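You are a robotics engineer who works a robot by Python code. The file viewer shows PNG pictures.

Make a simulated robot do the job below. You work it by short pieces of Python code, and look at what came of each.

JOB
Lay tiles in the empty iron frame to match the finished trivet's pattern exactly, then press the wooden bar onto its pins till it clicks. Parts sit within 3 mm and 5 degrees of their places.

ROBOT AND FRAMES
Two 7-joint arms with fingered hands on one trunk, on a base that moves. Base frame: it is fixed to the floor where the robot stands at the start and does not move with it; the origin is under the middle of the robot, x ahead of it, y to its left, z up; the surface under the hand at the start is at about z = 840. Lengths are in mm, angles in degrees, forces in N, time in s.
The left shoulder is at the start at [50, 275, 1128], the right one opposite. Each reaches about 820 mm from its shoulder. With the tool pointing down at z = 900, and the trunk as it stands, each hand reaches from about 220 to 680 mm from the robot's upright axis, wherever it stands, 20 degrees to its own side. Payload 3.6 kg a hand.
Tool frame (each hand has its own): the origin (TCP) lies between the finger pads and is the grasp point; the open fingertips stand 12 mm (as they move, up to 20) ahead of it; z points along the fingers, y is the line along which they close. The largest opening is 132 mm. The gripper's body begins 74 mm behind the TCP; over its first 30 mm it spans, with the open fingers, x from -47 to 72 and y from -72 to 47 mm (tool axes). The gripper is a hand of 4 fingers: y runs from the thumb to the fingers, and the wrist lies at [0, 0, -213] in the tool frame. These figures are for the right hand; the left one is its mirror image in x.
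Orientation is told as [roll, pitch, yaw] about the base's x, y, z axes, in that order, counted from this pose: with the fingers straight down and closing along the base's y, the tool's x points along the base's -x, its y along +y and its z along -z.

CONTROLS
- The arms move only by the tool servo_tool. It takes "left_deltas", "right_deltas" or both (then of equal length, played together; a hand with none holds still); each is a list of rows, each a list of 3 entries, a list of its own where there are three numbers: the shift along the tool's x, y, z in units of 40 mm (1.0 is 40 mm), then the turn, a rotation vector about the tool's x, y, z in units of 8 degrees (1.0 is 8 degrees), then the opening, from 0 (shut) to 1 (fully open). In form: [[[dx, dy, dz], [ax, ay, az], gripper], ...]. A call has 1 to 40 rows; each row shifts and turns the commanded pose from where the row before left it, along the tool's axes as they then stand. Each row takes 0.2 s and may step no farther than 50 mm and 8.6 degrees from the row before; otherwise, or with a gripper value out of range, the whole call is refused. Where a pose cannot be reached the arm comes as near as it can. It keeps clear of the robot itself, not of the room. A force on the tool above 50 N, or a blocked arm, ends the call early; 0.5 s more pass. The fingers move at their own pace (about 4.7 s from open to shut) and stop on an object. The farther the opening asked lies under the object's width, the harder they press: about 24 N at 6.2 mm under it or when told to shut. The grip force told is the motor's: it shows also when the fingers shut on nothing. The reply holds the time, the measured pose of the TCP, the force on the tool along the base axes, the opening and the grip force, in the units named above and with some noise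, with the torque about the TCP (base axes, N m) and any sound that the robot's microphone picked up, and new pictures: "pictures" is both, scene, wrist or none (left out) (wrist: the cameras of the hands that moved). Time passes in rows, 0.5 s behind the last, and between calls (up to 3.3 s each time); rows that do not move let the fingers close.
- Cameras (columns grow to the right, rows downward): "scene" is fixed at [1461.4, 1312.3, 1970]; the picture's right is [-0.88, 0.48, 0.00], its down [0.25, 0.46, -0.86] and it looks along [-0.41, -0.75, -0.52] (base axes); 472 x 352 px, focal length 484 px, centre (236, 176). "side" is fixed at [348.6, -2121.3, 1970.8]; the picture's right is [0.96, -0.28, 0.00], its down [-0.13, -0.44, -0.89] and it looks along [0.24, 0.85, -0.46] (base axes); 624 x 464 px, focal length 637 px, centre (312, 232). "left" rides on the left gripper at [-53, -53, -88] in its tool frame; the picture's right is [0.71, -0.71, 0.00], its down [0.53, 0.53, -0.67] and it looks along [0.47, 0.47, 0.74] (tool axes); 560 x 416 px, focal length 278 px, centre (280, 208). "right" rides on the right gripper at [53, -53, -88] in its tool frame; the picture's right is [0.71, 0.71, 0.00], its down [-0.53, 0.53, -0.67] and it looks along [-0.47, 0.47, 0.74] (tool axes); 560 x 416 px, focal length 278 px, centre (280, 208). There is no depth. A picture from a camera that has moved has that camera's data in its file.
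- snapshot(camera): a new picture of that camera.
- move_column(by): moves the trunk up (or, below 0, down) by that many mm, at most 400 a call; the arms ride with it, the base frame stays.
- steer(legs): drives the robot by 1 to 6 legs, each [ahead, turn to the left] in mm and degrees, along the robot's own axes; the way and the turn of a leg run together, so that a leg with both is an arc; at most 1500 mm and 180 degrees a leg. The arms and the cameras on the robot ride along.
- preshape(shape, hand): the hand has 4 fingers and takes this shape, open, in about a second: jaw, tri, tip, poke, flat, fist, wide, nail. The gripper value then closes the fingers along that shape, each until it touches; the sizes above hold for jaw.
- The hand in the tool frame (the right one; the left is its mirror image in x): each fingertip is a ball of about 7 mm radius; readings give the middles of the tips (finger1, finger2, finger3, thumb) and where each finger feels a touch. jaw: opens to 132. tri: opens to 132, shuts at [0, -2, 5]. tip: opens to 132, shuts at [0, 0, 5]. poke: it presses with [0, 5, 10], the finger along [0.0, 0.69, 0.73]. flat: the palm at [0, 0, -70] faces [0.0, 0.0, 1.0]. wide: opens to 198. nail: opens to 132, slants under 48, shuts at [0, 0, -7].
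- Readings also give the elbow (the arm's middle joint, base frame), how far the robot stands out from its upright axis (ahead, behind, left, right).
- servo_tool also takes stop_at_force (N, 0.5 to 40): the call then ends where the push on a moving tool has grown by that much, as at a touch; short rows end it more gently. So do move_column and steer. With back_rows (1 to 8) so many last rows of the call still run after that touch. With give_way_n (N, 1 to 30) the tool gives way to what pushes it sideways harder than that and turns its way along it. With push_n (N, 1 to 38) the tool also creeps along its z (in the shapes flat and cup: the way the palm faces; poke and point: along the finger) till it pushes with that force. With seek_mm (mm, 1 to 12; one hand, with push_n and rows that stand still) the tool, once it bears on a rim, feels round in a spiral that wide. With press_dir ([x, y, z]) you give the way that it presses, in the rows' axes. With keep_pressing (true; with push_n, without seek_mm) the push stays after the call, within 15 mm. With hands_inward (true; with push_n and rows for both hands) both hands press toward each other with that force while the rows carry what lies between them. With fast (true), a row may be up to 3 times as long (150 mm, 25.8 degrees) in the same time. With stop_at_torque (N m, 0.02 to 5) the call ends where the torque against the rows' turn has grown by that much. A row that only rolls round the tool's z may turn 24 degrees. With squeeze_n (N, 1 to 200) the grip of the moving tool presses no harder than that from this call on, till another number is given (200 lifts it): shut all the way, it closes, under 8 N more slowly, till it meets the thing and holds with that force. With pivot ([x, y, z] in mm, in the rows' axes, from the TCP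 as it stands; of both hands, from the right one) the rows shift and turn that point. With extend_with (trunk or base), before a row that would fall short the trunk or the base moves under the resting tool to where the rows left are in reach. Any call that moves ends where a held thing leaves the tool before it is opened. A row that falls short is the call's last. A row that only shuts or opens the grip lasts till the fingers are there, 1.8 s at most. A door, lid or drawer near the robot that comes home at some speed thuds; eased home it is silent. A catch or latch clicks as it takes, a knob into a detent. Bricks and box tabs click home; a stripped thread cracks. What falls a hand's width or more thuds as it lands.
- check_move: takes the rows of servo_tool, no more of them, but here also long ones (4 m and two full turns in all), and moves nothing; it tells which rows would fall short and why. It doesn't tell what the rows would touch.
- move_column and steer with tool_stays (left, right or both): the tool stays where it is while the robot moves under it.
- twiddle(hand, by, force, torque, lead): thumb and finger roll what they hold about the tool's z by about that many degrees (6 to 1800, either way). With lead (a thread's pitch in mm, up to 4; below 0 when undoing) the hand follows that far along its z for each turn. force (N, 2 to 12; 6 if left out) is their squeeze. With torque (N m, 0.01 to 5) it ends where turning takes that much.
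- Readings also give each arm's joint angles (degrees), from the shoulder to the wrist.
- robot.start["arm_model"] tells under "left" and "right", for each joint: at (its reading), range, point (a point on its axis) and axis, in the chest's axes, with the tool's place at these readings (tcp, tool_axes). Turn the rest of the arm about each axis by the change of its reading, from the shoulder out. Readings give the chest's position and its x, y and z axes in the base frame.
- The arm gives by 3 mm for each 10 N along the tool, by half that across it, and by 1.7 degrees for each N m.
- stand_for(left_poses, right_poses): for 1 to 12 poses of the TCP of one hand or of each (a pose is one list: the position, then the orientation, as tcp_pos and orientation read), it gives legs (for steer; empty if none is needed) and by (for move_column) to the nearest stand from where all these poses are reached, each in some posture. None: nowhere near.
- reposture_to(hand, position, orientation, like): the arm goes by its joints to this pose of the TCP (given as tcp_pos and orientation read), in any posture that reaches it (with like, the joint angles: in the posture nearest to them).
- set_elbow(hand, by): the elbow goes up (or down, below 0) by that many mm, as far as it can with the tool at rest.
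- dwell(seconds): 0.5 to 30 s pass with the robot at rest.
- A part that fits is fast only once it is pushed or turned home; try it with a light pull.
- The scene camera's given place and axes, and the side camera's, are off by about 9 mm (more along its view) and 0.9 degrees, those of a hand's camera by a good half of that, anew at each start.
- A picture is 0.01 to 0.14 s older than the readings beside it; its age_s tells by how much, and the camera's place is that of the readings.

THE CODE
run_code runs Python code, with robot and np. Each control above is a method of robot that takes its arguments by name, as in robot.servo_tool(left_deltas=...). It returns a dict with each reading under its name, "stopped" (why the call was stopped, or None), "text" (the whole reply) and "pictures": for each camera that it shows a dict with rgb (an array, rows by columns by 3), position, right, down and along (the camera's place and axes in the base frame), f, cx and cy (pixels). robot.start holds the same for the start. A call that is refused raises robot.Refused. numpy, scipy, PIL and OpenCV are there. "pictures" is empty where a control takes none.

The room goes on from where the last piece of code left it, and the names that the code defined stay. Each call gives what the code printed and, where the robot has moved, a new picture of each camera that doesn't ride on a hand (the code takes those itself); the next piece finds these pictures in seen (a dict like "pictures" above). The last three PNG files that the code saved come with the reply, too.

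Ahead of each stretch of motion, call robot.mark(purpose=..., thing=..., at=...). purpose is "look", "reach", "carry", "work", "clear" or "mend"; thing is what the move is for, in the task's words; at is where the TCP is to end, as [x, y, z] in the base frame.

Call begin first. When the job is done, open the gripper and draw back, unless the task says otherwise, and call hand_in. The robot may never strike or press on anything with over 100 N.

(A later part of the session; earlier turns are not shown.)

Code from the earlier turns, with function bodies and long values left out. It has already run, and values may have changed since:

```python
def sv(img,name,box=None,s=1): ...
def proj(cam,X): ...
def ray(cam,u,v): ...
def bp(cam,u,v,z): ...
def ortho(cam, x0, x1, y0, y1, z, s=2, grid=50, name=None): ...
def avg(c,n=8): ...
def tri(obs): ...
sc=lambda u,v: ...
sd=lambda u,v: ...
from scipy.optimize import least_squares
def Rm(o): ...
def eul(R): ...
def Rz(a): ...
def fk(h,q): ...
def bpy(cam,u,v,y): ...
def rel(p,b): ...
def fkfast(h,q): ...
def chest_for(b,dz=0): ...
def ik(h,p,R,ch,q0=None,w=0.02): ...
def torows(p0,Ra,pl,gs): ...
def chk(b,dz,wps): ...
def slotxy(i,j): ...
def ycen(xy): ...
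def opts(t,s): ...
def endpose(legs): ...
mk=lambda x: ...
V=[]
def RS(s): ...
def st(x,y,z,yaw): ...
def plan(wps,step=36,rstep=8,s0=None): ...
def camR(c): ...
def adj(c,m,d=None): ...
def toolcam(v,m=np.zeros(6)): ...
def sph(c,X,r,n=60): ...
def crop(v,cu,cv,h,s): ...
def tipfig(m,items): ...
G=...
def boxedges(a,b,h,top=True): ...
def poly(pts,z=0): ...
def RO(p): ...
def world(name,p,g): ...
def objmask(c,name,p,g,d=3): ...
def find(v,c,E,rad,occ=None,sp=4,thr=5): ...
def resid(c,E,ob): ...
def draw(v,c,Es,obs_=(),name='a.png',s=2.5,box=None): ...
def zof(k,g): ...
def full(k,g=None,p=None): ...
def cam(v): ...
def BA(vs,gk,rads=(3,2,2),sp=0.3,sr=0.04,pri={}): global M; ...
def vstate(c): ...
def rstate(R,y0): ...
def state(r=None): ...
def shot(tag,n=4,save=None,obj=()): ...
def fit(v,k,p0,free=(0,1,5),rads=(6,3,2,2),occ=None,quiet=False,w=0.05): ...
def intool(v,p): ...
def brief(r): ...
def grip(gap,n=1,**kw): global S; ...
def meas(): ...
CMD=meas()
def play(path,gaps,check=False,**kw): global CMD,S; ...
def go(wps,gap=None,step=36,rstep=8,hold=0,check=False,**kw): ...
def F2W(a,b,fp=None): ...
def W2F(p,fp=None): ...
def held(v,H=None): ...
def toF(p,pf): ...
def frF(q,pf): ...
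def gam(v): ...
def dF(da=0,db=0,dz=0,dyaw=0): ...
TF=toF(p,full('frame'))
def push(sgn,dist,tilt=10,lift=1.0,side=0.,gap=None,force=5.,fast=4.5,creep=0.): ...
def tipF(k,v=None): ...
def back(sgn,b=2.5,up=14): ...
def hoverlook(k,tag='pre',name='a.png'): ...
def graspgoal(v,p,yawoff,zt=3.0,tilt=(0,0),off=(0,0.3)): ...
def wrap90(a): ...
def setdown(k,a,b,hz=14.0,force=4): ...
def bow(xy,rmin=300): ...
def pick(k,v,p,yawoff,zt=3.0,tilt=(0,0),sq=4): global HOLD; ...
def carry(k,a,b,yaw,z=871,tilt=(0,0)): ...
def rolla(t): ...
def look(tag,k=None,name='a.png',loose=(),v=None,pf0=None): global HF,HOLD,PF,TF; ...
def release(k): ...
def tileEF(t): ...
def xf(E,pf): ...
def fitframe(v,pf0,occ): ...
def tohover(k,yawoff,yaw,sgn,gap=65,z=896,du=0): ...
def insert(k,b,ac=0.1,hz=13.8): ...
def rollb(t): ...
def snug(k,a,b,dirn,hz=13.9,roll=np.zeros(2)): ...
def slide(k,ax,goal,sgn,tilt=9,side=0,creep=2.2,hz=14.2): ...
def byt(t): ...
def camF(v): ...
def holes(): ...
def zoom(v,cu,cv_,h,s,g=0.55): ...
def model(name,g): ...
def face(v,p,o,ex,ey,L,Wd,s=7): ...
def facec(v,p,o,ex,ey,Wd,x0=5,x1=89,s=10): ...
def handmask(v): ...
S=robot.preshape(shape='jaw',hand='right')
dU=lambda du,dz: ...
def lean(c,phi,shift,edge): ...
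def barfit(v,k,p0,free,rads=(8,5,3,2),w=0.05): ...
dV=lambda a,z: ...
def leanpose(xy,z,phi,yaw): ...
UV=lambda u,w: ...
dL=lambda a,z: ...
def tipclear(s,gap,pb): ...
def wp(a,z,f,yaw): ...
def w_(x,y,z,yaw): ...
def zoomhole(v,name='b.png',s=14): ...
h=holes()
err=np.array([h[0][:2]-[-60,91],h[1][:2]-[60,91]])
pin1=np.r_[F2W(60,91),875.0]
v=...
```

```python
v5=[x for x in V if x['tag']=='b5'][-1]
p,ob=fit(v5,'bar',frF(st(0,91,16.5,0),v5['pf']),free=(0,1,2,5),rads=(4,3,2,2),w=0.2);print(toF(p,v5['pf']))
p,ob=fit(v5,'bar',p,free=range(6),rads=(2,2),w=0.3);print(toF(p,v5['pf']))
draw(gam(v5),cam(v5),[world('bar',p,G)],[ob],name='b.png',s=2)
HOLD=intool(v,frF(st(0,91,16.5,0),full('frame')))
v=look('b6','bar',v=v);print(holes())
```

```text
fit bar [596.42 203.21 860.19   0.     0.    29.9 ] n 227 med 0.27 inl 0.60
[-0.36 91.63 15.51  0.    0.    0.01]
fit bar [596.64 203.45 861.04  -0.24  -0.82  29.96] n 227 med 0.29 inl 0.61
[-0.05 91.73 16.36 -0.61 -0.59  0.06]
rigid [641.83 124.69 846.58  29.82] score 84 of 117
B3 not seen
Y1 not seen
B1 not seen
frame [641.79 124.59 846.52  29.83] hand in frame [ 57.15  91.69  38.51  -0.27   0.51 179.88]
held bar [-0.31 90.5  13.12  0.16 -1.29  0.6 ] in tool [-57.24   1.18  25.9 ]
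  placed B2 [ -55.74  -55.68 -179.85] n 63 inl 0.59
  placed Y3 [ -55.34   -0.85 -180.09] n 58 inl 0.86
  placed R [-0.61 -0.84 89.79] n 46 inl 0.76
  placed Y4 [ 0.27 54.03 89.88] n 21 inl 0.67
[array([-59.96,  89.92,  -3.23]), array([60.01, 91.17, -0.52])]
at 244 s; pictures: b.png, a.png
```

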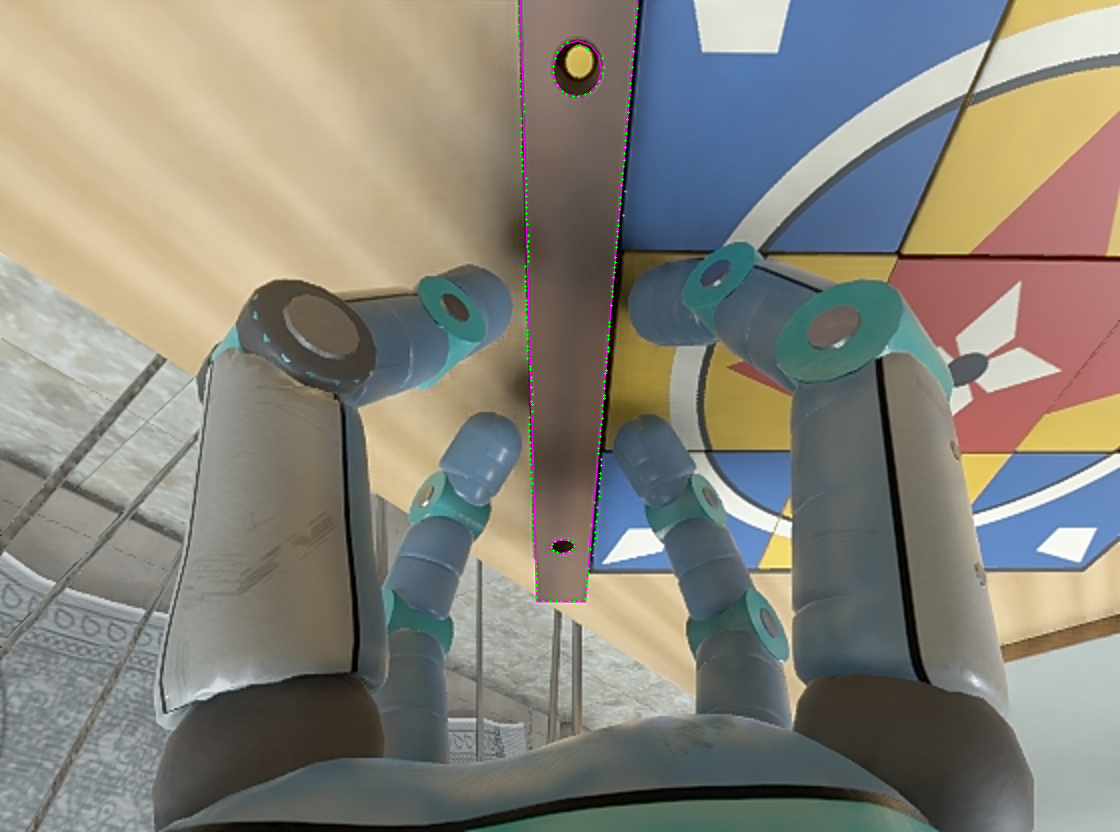

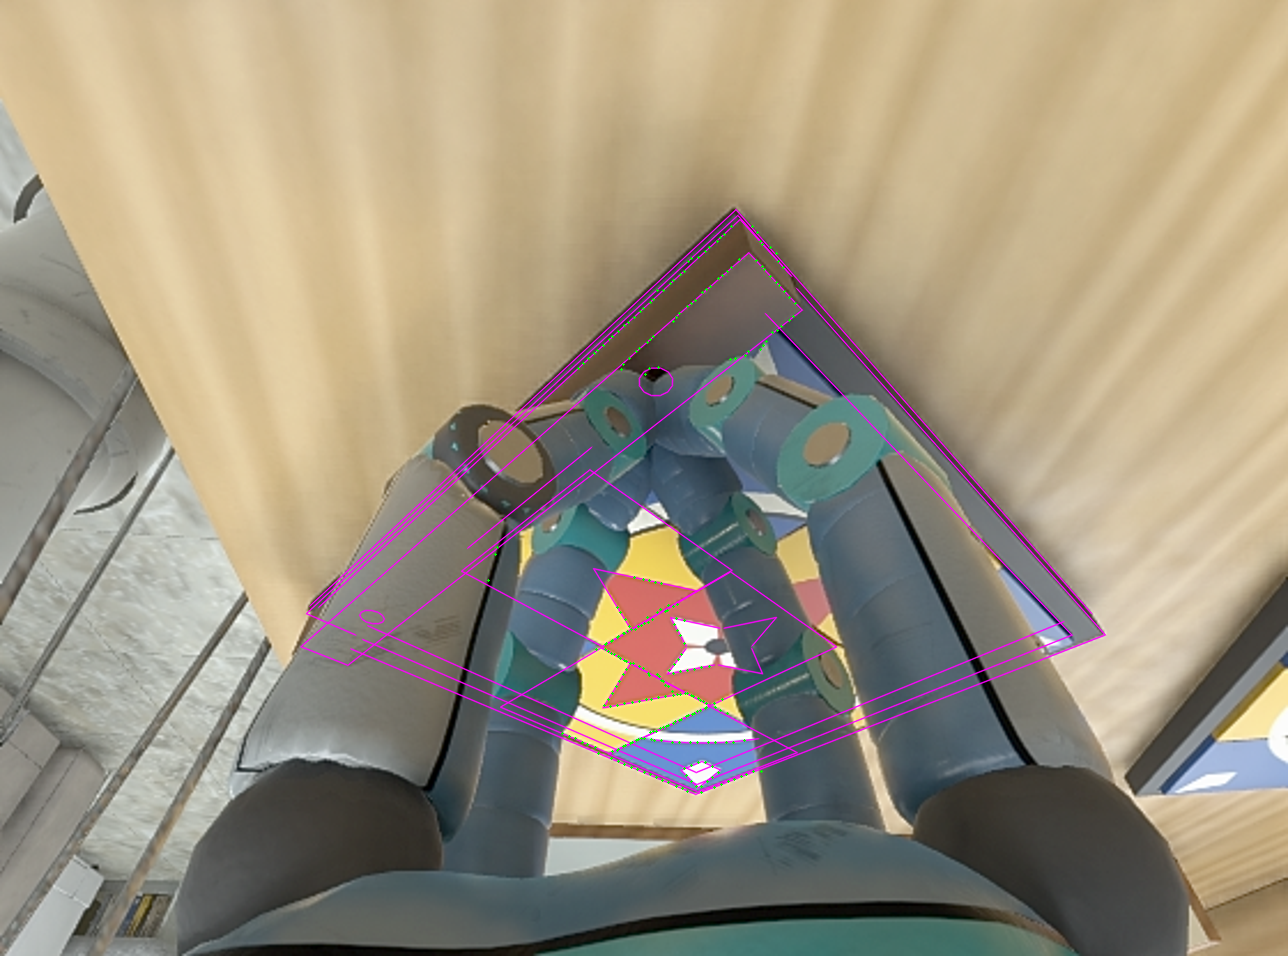

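```python
g=CMD+dF(2.3,-0.2,-10.5)
robot.mark(purpose='work',thing='wooden bar',at=list(map(float,g[:3])))
go([CMD+dF(2.3,-0.2,-6),g],step=4,stop_at_force=3)
vb=shot('p0')
grip(0,8,push_n=25)
print(S['text'])
v=shot('p1',save='a.png')
```

```text
CMD [650.55 231.83 876.05  -0.2    0.42 209.87] rows 5
t 244.7 stop: None | cam [648.41 235.85 875.16  -0.43   0.32 209.68] read [649.4, 233.1, 878.0] F [-0.4, -0.9, 2.1] T [-0.01, -0.01, 0.02] gap 0.3 grip 3.3 tips [[7.5, -0.3, 6.0], [0.0, 7.0, 5.7], [-6.0, 0.3, 7.4], [0.4, -7.2, 6.1]] q [ 89  23 -98  94 -92  65 -22] {}
t 246.8 stop: None | cam [646.9  234.81 873.45  -0.45   0.24 209.74] read [647.6, 233.8, 873.5] F [-1.9, -5.9, 23.3] T [-0.09, 0.11, 0.03] gap 0.8 grip 24.0 tips [[5.8, 0.1, 3.9], [0.0, 4.3, 4.2], [-6.6, -0.3, 3.8], [-0.5, -5.4, 4.3]] q [ 88  22 -98  93 -92  65 -22] {'left_mean force': [-0.08, -0.03, -0.06], 'right_mean force': [-1.7, -5.41, 21.15], 'heard': 'snap'}
t: 246.8
left_tcp_pos: [657.0, 315.7, 1219.4]
left_orientation: [0.0, -0.1, 9.7]
left_contact_force: [-0.5, 0.8, 0.3]
left_mean force: [-0.08, -0.03, -0.06]
left_wrist_torque: [-0.01, -0.02, 0.01]
left_finger_gap: 131.9
left_grasp_force: 0.1
left_shape: jaw
left_fingertips: [[-71.9, 0.5, 4.4], [-0.5, 73.1, 5.5], [73.2, 0.0, 5.5], [-0.7, -73.4, 5.9]]
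left_joint angles: [104.3, 35.1, -59.7, 87.2, -72.3, 107.4, -11.0]
left_elbow: [534.6, 562.7, 1339.0]
right_tcp_pos: [647.6, 233.8, 873.5]
right_orientation: [0.3, -0.5, -150.2]
right_contact_force: [-1.9, -5.9, 23.3]
right_mean force: [-1.7, -5.41, 21.15]
right_wrist_torque: [-0.09, 0.11, 0.03]
right_finger_gap: 0.8
right_grasp_force: 24.0
right_shape: jaw
right_fingertips: [[5.8, 0.1, 3.9], [0.0, 4.3, 4.2], [-6.6, -0.3, 3.8], [-0.5, -5.4, 4.3]]
right_joint angles: [88.2, 22.5, -98.2, 93.2, -92.0, 65.0, -21.8]
right_elbow: [659.8, -27.1, 1214.7]
right joints allow a turn about the tool's z of: [190.0, -150.0]
trunk travel left (down, up): [-488.0, 187.0]
robot x, y, heading: [262.9, 192.5, 10.1]
stands out: [494.0, 257.0, 383.0, 356.0]
chest position: [261.3, 190.7, 1210.5]
chest axes: [[0.9852, 0.1712, -0.0114], [-0.1712, 0.9852, 0.0004], [0.0113, 0.0015, 0.9999]]
heard: snap
at 247 s; pictures: scene, side, a.png
```

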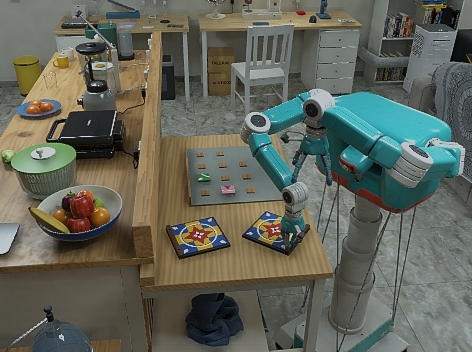

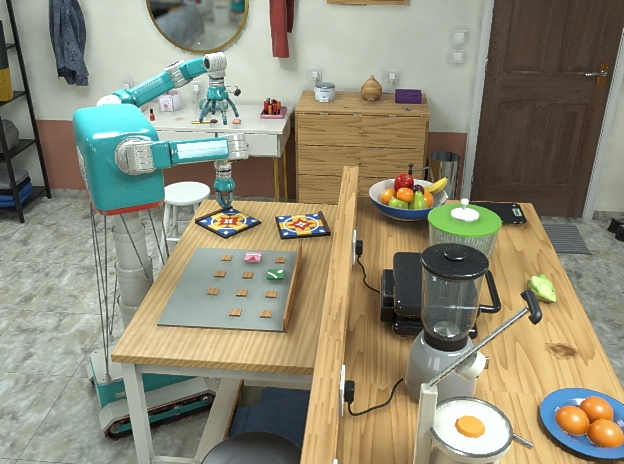

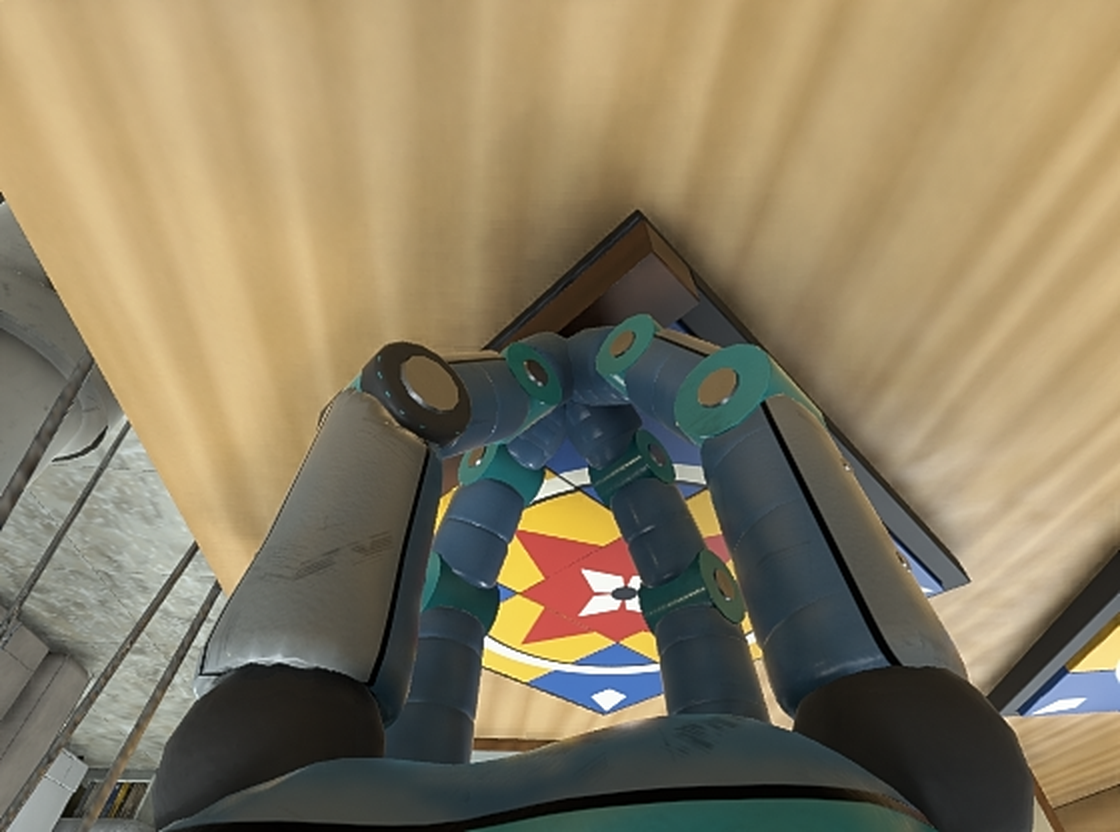

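```python
robot.mark(purpose='reach',thing='wooden bar',at=list(map(float,np.r_[F2W(-60,91),876.0])))
go([CMD+dF(0,0,17),CMD+dF(-20,0,21),CMD+dF(-120,-0.5,19)],step=26,check=True)
print('meas-CMD',meas()-CMD)
CMD[2]=meas()[2]+0.8
HOLD=intool(shot('x'),frF(st(0,91,15,0),full('frame')))
v=look('b7','bar');print(holes())
```

```text
CMD [546.73 171.65 895.05  -0.2    0.42 209.87] rows 8
t 248.9 stop: None | cam [543.23 174.53 883.41  -0.39   0.31 209.61] read [542.9, 172.4, 882.4] F [0.6, 0.2, 0.3] T [0.0, 0.02, 0.03] gap 0.0 grip 3.1 tips [[7.5, -0.1, 4.4], [0.2, 6.5, 4.6], [-6.4, 0.0, 7.1], [0.4, -6.1, 5.0]] q [  89   29 -101  122 -104   66    3] {}
meas-CMD [ -3.66   1.82 -12.15  -0.28  -0.08  -0.21]
rigid [642.09 124.97 846.51  29.87] score 135 of 199
B2 not seen
Y3 not seen
frame [641.89 124.99 846.57  29.93] hand in frame [-60.79  92.16  36.84  -0.19   0.47 179.68]
held bar [-1.04 90.38 13.51 -0.36  0.61 -0.18] in tool [59.95  1.37 22.84]
  placed Y2 [  0.03 -55.75 -89.92] n 58 inl 0.69
  placed Y1 [55.56 -0.97 -0.07] n 45 inl 1.00
  placed R [-0.39 -0.96 89.94] n 111 inl 0.75
  placed B4 [55.14 55.02 -0.12] n 55 inl 0.73
  placed Y4 [ 0.45 54.02 89.83] n 95 inl 0.94
[array([-61.19,  90.48,  -0.85]), array([58.8 , 90.09, -2.13])]
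at 249 s; pictures: scene, side, a.png
```

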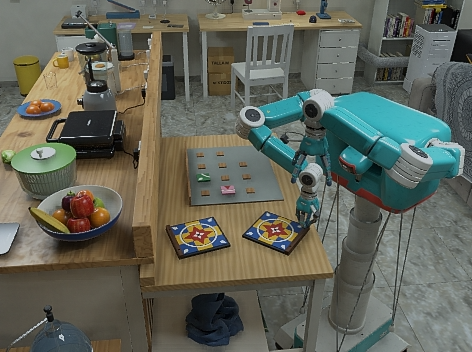

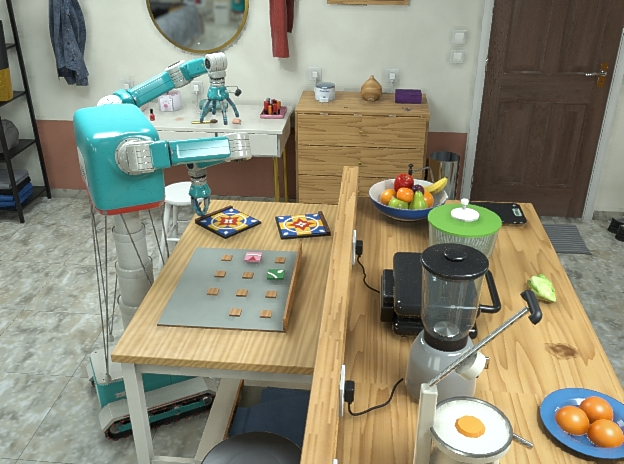

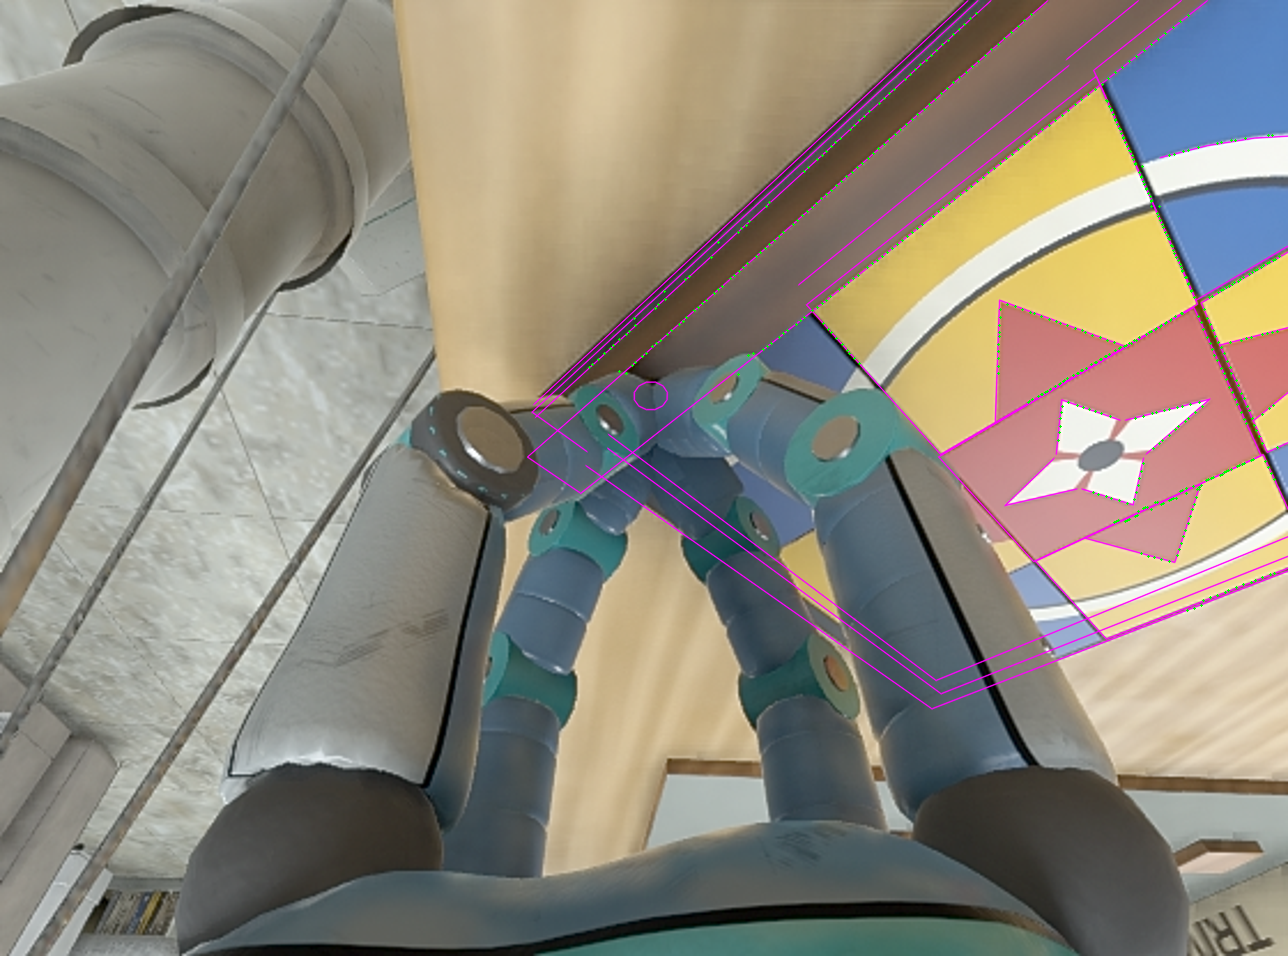

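```python
g=CMD+dF(1.0,-1.5,-9.0)
robot.mark(purpose='work',thing='wooden bar',at=list(map(float,np.r_[F2W(-60,91),873.0])))
go([CMD+dF(1.0,-1.5,-5),g],step=4,stop_at_force=3)
grip(0,7,push_n=25)
v=shot('p2',save='a.png')
```

```text
CMD [546.38 174.13 875.18  -0.42   0.35 209.73] rows 5
t 250.7 stop: stopped in row 5 (right hand): the force on the tool changed by as much as was asked; the commanded pose now lies on the row's line, as far along as the tool got | cam [545.86 175.07 874.65  -0.36   0.28 209.67] read [546.9, 173.2, 875.7] F [-0.3, -0.8, -0.5] T [0.01, 0.01, -0.01] gap 1.9 grip 3.0 tips [[7.5, -0.1, 4.4], [0.2, 6.5, 4.6], [-6.4, 0.0, 7.1], [0.4, -6.1, 5.0]] q [  88   28 -102  121 -105   65    3] {'stopped in row 5 (right hand)': "the force on the tool changed by as much as was asked; the commanded pose now lies on the row's line, as far along as the tool got"}
t 252.6 stop: None | cam [547.41 174.03 869.77  -0.32  -0.09 209.65] read [548.6, 171.7, 871.0] F [4.2, -5.4, 23.9] T [-0.01, -0.01, -0.03] gap 13.4 grip 7.9 tips [[3.4, 0.2, 2.5], [0.0, 8.9, 4.1], [-5.9, 0.3, 1.8], [-0.1, -9.1, 1.0]] q [  87   28 -102  120 -106   65    3] {'left_mean force': [-0.09, -0.24, 0.09], 'right_mean force': [2.52, -3.34, 19.51], 'right_touch': [[1.5, -1.4, 5.5], None, None, None]}
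at 253 s; pictures: scene, side, a.png
```

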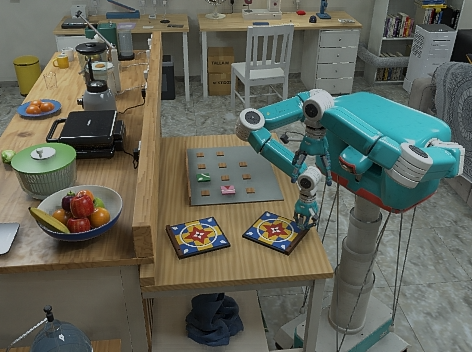

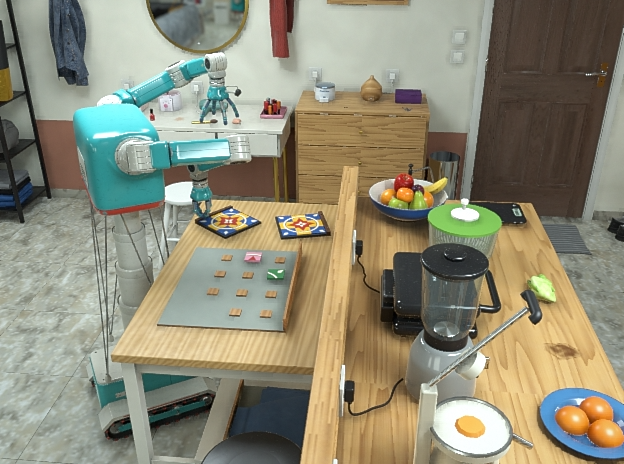

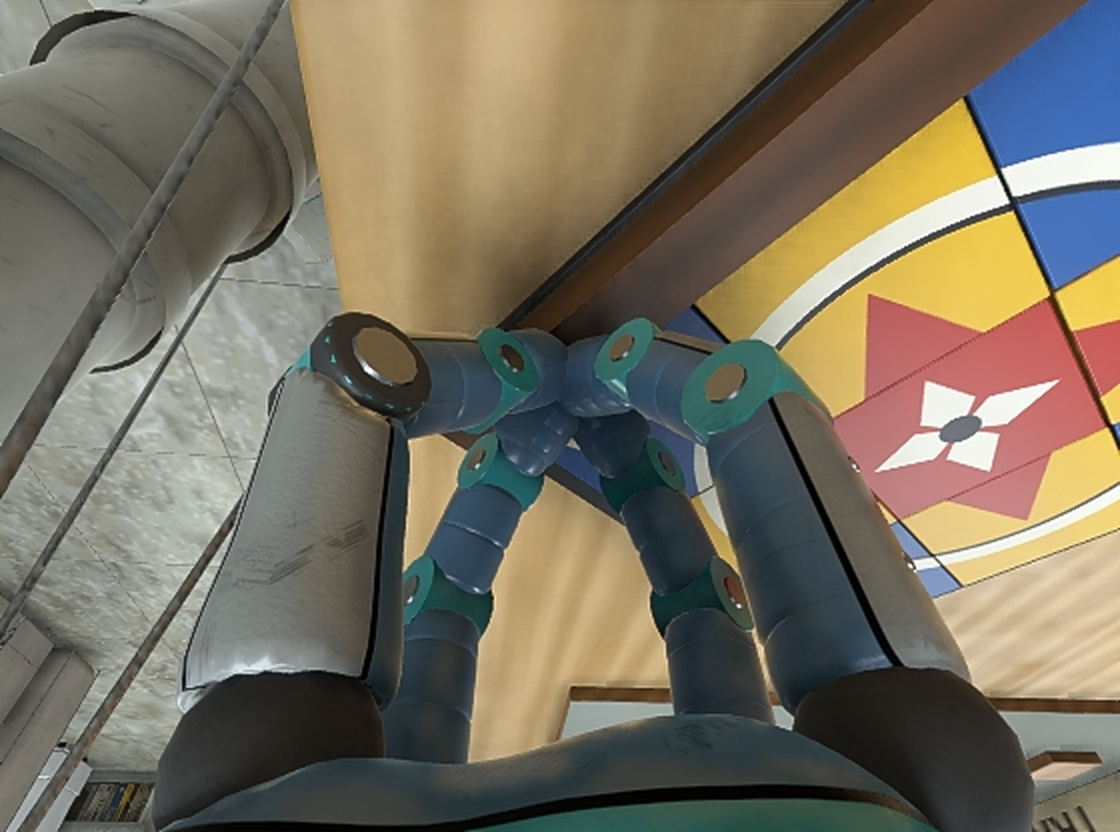

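```python
robot.mark(purpose='reach',thing='wooden bar',at=list(map(float,np.r_[F2W(-45,92.5),869.0])))
path=plan([CMD+dF(0,0,18,-3),CMD+dF(15,1.5,19,-44.3)],step=14,rstep=8,s0=CMD)
gaps=[0]+[44]*(len(path)-1);gaps[1]=0
play(path,gaps,check=True)
print('meas-CMD',meas()-CMD);CMD[2]=meas()[2]+0.8
HOLD=intool(shot('x'),frF(st(0,91,15,0),full('frame')))
v=look('b8','bar');print(holes())
```

```text
CMD [558.64 182.9  894.18  -0.42   0.35 165.43] rows 9
t 254.7 stop: None | cam [558.49 183.97 881.29  -0.27   0.45 165.75] read [559.3, 182.7, 881.8] F [-0.4, 0.1, 0.0] T [-0.01, 0.02, -0.03] gap 44.0 grip 0.1 tips [[29.3, 0.2, 4.9], [-0.8, 29.6, 4.7], [-27.6, 0.5, 4.6], [0.5, -28.7, 4.6]] q [  84   29  -96  118 -104   70   42] {}
meas-CMD [  0.26   0.43 -12.63   0.14   0.12   0.29]
rigid [641.28 124.72 845.79  29.86] score 158 of 212
B3 not seen
Y1 not seen
B4 not seen
frame [641.3  124.68 845.72  29.85] hand in frame [-42.32  92.64  35.57  -0.01   0.52 135.9 ]
held bar [ 4.8  91.08 22.88  0.05 -2.62  0.05] in tool [ 35.01 -31.75  12.26]
  placed B2 [ -55.65  -55.6  -179.56] n 47 inl 0.89
  placed Y3 [ -55.68   -0.8  -180.  ] n 40 inl 0.97
  placed R [-0.56 -0.99 89.88] n 139 inl 0.67
  placed B1 [-55.51  54.24  89.97] n 37 inl 0.86
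  placed Y4 [ 0.21 54.08 89.95] n 96 inl 0.86
[array([-54.45,  91.04,   5.15]), array([65.43, 91.14, 10.64])]
at 255 s; pictures: scene, side, a.png
```

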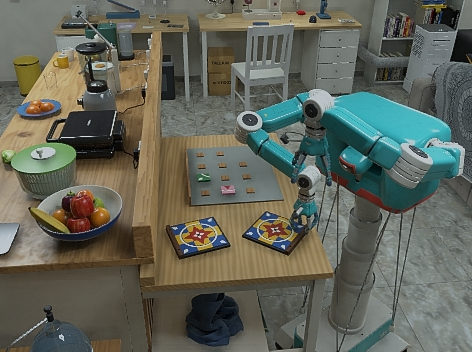

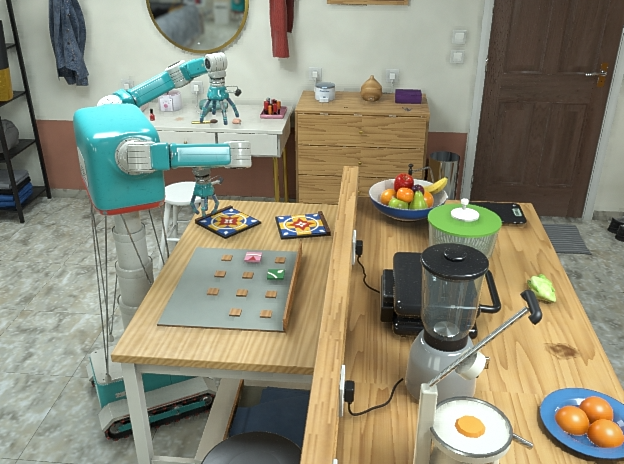

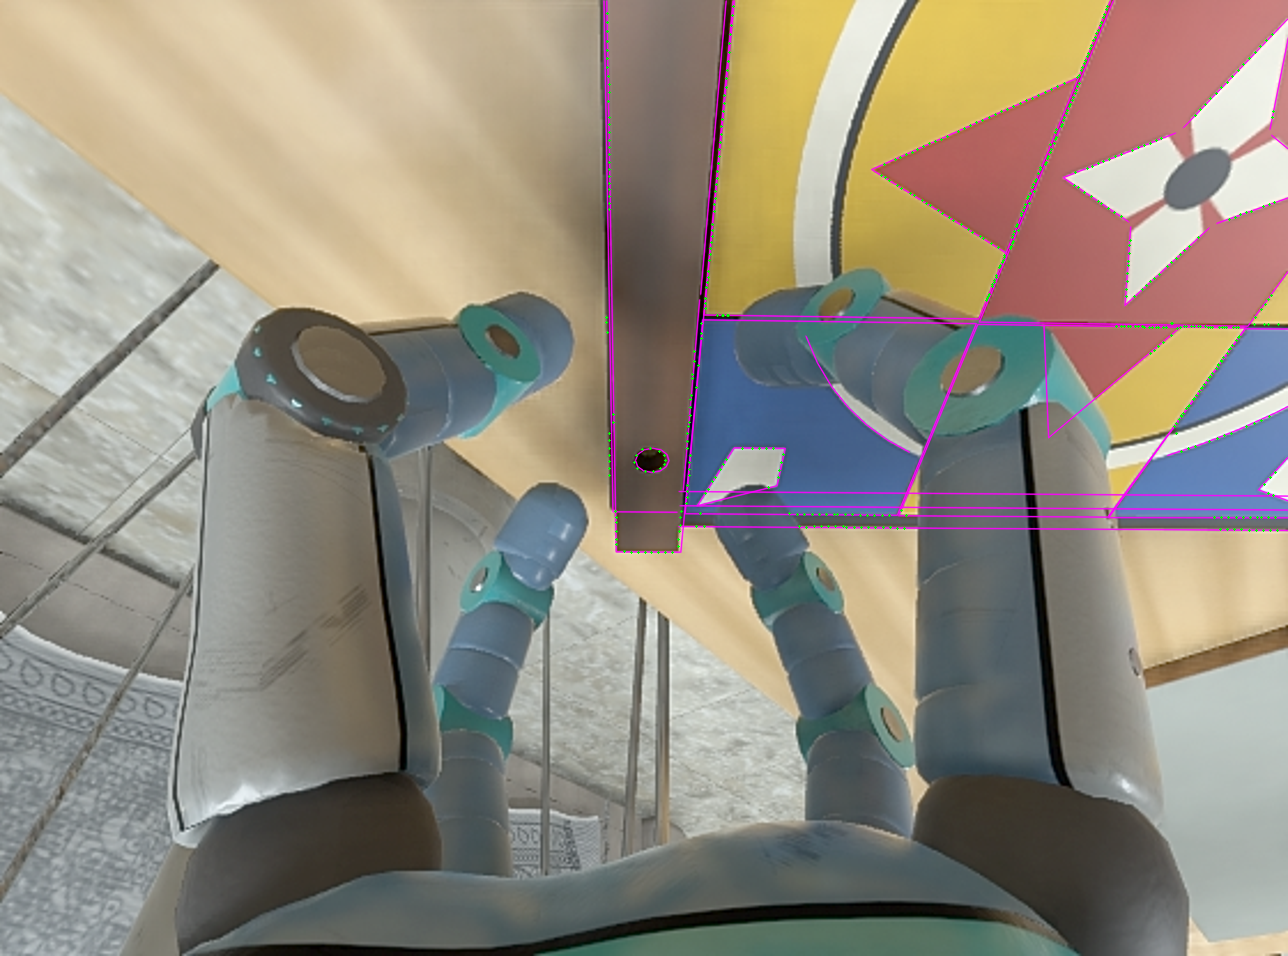

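```python
def barheight(v):
    c=camF(v);g=v['rgb'].astype(float).mean(2);out=[]
    for a in(-60,60):
        u=proj(c,np.array([[a,91,15.]]))[0]
        if not(12<u[0]<548 and 12<u[1]<404): continue
        x0,y0=int(u[0])-9,int(u[1])-9;w=g[y0:y0+19,x0:x0+19];m=np.clip((np.median(w[[0,-1]])*0.8-w)/(np.median(w[[0,-1]])*0.25),0,1)
        yy,xx=np.mgrid[:19,:19];cu=(xx*m).sum()/m.sum()+x0+.5;cv_=(yy*m).sum()/m.sum()+y0+.5
        s=least_squares(lambda x:proj(c,np.array([[a,x[0],x[1]]]))[0]-[cu,cv_],[91,15.]);out.append((a,s.x))
    return out
print(barheight(v),barheight(v5))
pb=frF(st(0,91.2,15,0),v['pf'])
draw(gam(v),cam(v),[world('bar',pb,G)],[],s=7,box=(220,130,360,260))
```

```text
[(-60, array([91.37, 14.43]))] [(-60, array([91.68, 15.54])), (60, array([91.41, 18.06]))]
at 255 s; pictures: a.png
```

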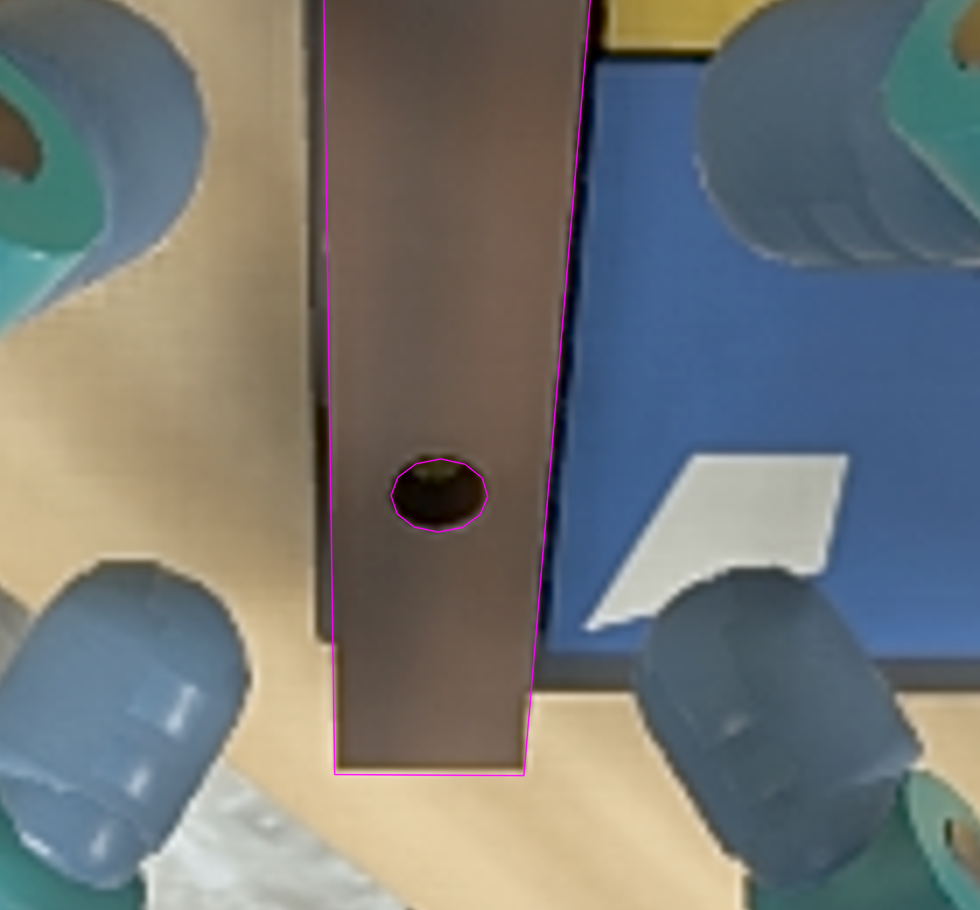

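```python
g=CMD+dF(0,-0.1,22.0-HF[2],-0.3);g[3:5]+=rolla(0.4)
path=plan([g],step=6,s0=CMD);play(path,list(np.linspace(42,36,len(path))),stop_at_force=3)
v=look('b9',name=None)
robot.mark(purpose='work',thing='wooden bar',at=list(map(float,CMD[:3]+[0,0,2])))
grip(14,3,squeeze_n=9)
v=look('b10');print(barheight(v))
```

```text
CMD [557.54 182.28 867.76  -0.14  -0.2  165.42] rows 4
t 256.3 stop: stopped in row 4 (right hand): the force on the tool changed by as much as was asked; the commanded pose now lies on the row's line, as far along as the tool got | cam [557.39 183.26 867.73  -0.24  -0.2  165.44] read [557.7, 181.3, 867.8] F [0.0, 0.6, 1.7] T [-0.01, -0.06, 0.01] gap 35.5 grip 0.1 tips [[24.2, 0.6, 4.7], [0.6, 25.0, 5.6], [-24.0, -0.3, 4.8], [-0.7, -25.1, 6.0]] q [  83   28  -98  117 -107   69   44] {'right_touch': [[23.2, -0.1, 13.1], [-1.0, 22.7, 12.7], None, None], 'stopped in row 4 (right hand)': "the force on the tool changed by as much as was asked; the commanded pose now lies on the row's line, as far along as the tool got"}
rigid [641.05 123.59 845.9   30.  ] score 171 of 278
B3 not seen
Y2 not seen
Y1 not seen
B4 not seen
frame [640.5  124.03 845.77  29.94] hand in frame [-42.45  92.82  21.96  -0.31  -0.06 135.49]
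  placed B2 [ -55.79  -56.46 -179.85] n 42 inl 0.95
  placed Y3 [ -55.04   -1.78 -180.77] n 66 inl 0.76
  placed R [-0.23 -1.65 90.32] n 125 inl 0.62
  placed Y4 [ 0.37 53.36 90.08] n 174 inl 0.96
t 257.5 stop: None | cam [558.67 183.02 867.72  -0.06  -0.2  165.27] read [559.3, 182.2, 868.0] F [1.6, -2.9, 3.4] T [0.03, 0.0, -0.03] gap 26.1 grip 8.9 tips [[16.5, -0.4, 4.2], [-0.1, 17.7, 3.3], [-16.6, -0.3, 4.2], [-0.2, -13.6, 3.4]] q [  83   28  -98  118 -107   69   44] {'left_mean force': [0.03, -0.13, -0.08], 'right_mean force': [0.42, -1.43, 3.14], 'right_touch': [[14.6, -2.9, 9.4], [-2.6, 14.4, 9.1], [-13.9, 3.1, 9.0], [1.6, -13.1, 7.0]]}
rigid [641.56 124.15 845.69  29.95] score 179 of 279
B3 not seen
Y2 not seen
Y1 not seen
B4 not seen
frame [641.3  124.53 845.58  29.96] hand in frame [-42.38  91.94  22.14  -0.16  -0.14 135.31]
  placed B2 [ -55.4   -56.07 -179.87] n 54 inl 0.78
  placed Y3 [ -55.63   -1.55 -180.19] n 99 inl 0.95
  placed R [-0.89 -1.15 89.95] n 143 inl 0.80
  placed B1 [-55.27  53.82  89.94] n 12 inl 1.00
  placed Y4 [ 0.24 53.49 89.93] n 151 inl 0.90
[(-60, array([91.06, 14.19]))]
at 258 s; pictures: scene, side, a.png
```

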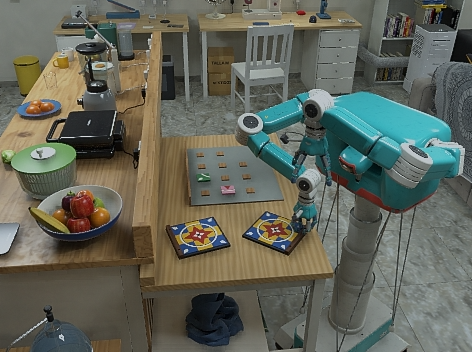

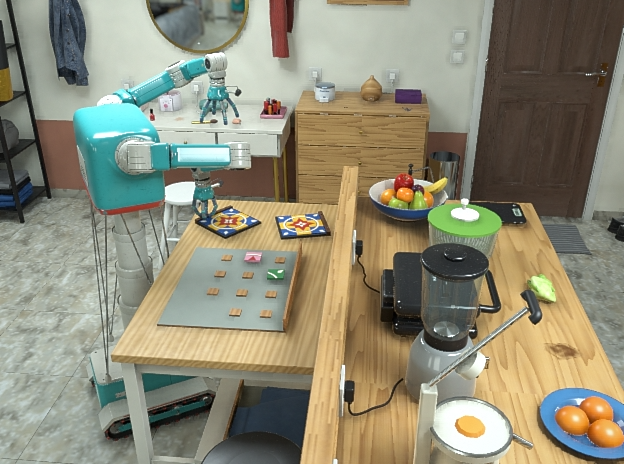

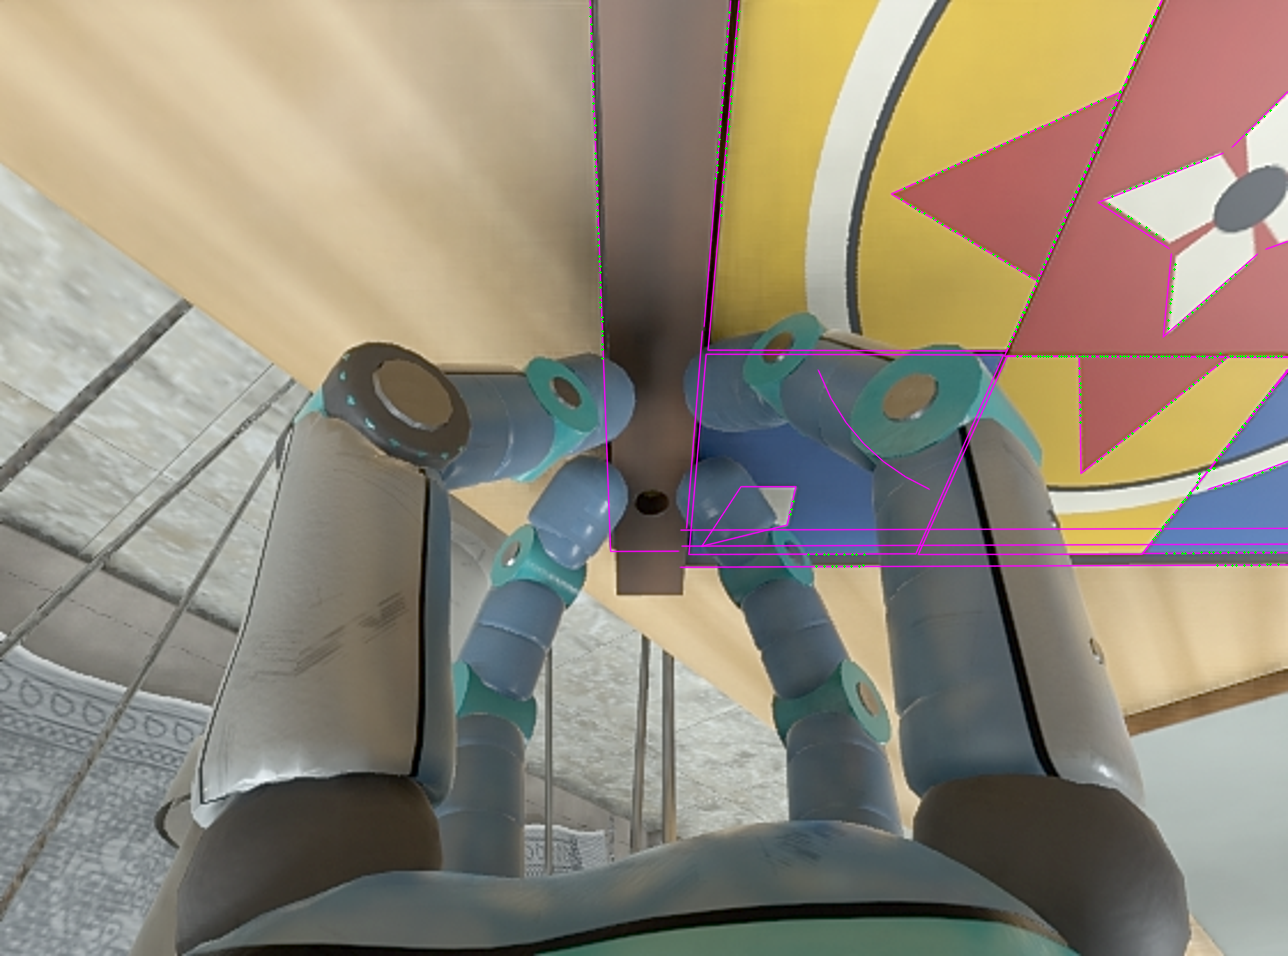

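```python
c1=CMD.copy()
play([c1+dF(0,-0.3,z) for z in(1,2,3,3,3,3)],[14]*6,stop_at_force=4)
v=look('b11');print(barheight(v))
```

```text
CMD [557.69 182.02 870.76  -0.14  -0.2  165.42] rows 6
t 258.9 stop: None | cam [558.81 182.95 868.33  -0.04  -0.09 165.28] read [558.8, 181.0, 870.0] F [-1.4, 0.1, -2.3] T [0.04, -0.01, -0.03] gap 25.6 grip 9.4 tips [[16.5, -0.4, 4.2], [-0.1, 17.7, 3.3], [-16.6, -0.3, 4.2], [0.3, -15.6, 3.6]] q [  83   28  -98  118 -106   69   43] {'left_mean force': [0.07, -0.35, -0.01], 'right_mean force': [-1.31, -0.61, -1.38], 'right_touch': [[14.8, -3.2, 10.5], [-2.2, 14.2, 9.4], [-15.7, 3.5, 9.0], [3.2, -13.6, 8.5]]}
rigid [641.51 124.28 845.74  29.96] score 175 of 270
B3 not seen
Y2 not seen
Y1 not seen
B4 not seen
frame [641.33 124.64 845.66  30.03] hand in frame [-42.26  91.79  22.66  -0.08  -0.06 135.25]
  placed B2 [ -55.53  -55.89 -179.98] n 56 inl 0.79
  placed Y3 [ -55.67   -1.35 -180.33] n 97 inl 0.90
  placed R [-0.91 -1.08 89.8 ] n 143 inl 0.74
  placed B1 [-55.05  53.97  89.95] n 11 inl 1.00
  placed Y4 [ 0.25 53.56 89.86] n 140 inl 0.84
[(-60, array([91.18, 14.15]))]
at 259 s; pictures: scene, side, a.png
```

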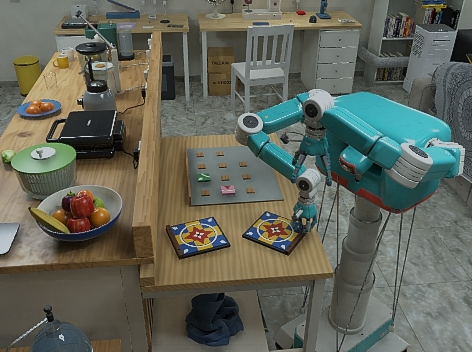

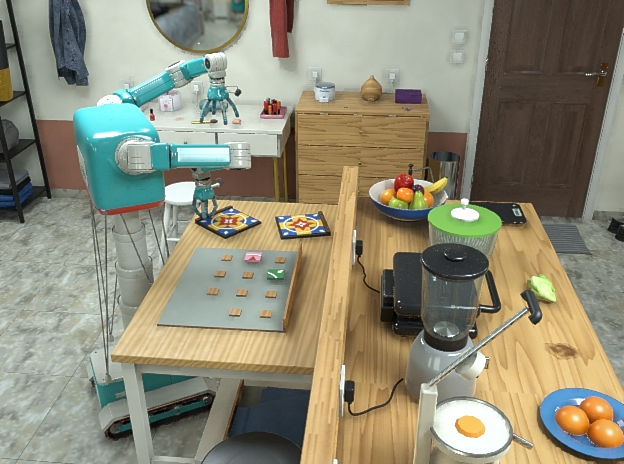

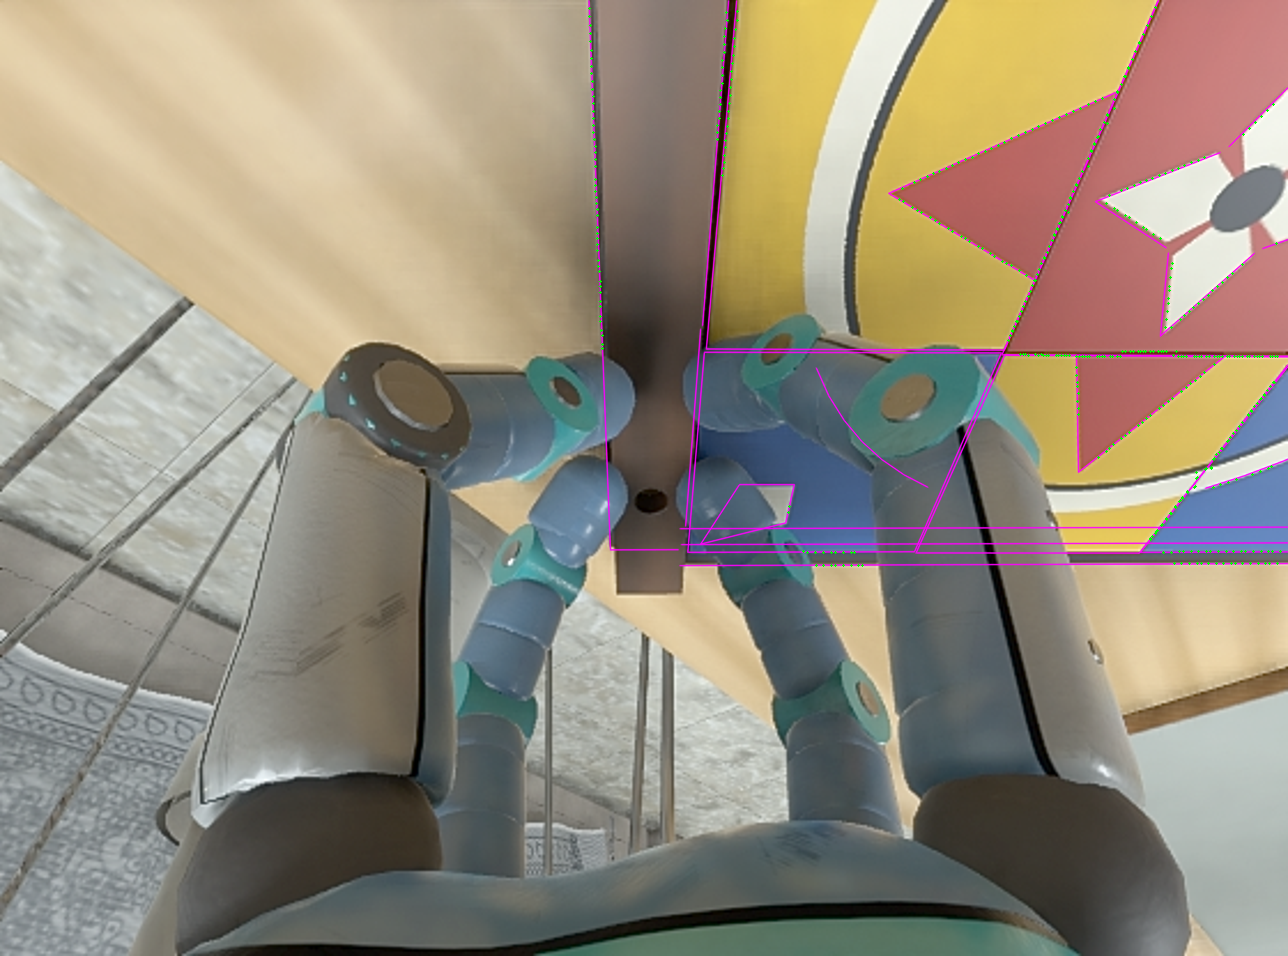

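```python
play([c1+dF(0,-0.3,z) for z in(3.7,4.3,4.3,4.3,4.3)],[14]*5,stop_at_force=4)
v=look('b12');print(barheight(v))
```

```text
CMD [558.97 181.53 869.68  -0.14  -0.18 165.21] rows 5
t 260.1 stop: stopped in row 3 (right hand): the force on the tool changed by as much as was asked; the commanded pose now lies on the row's line, as far along as the tool got | cam [558.64 182.06 869.57  -0.14  -0.2  165.22] read [559.3, 181.0, 869.8] F [-1.0, -1.5, 0.6] T [0.02, 0.05, -0.04] gap 25.3 grip 8.7 tips [[16.5, -0.4, 4.2], [-0.1, 17.7, 3.3], [-16.6, -0.3, 4.2], [0.3, -15.6, 3.6]] q [  83   28  -98  118 -106   69   43] {'right_touch': [[14.9, -4.0, 10.6], [-4.0, 15.8, 10.4], [-15.2, 4.7, 10.1], [3.5, -14.9, 9.8]], 'stopped in row 3 (right hand)': "the force on the tool changed by as much as was asked; the commanded pose now lies on the row's line, as far along as the tool got"}
rigid [641.21 123.55 846.45  29.95] score 178 of 273
B3 not seen
Y2 not seen
Y1 not seen
B4 not seen
frame [640.98 123.74 846.24  29.93] hand in frame [-42.25  91.63  23.33  -0.22  -0.1  135.28]
  placed B2 [ -55.63  -56.01 -179.93] n 56 inl 0.93
  placed Y3 [ -55.56   -1.45 -180.13] n 99 inl 0.77
  placed R [-0.74 -1.07 89.92] n 144 inl 0.56
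  placed Y4 [ 0.23 53.58 89.92] n 137 inl 0.85
[(-60, array([91.46, 14.06]))]
at 260 s; pictures: scene, side, a.png
```

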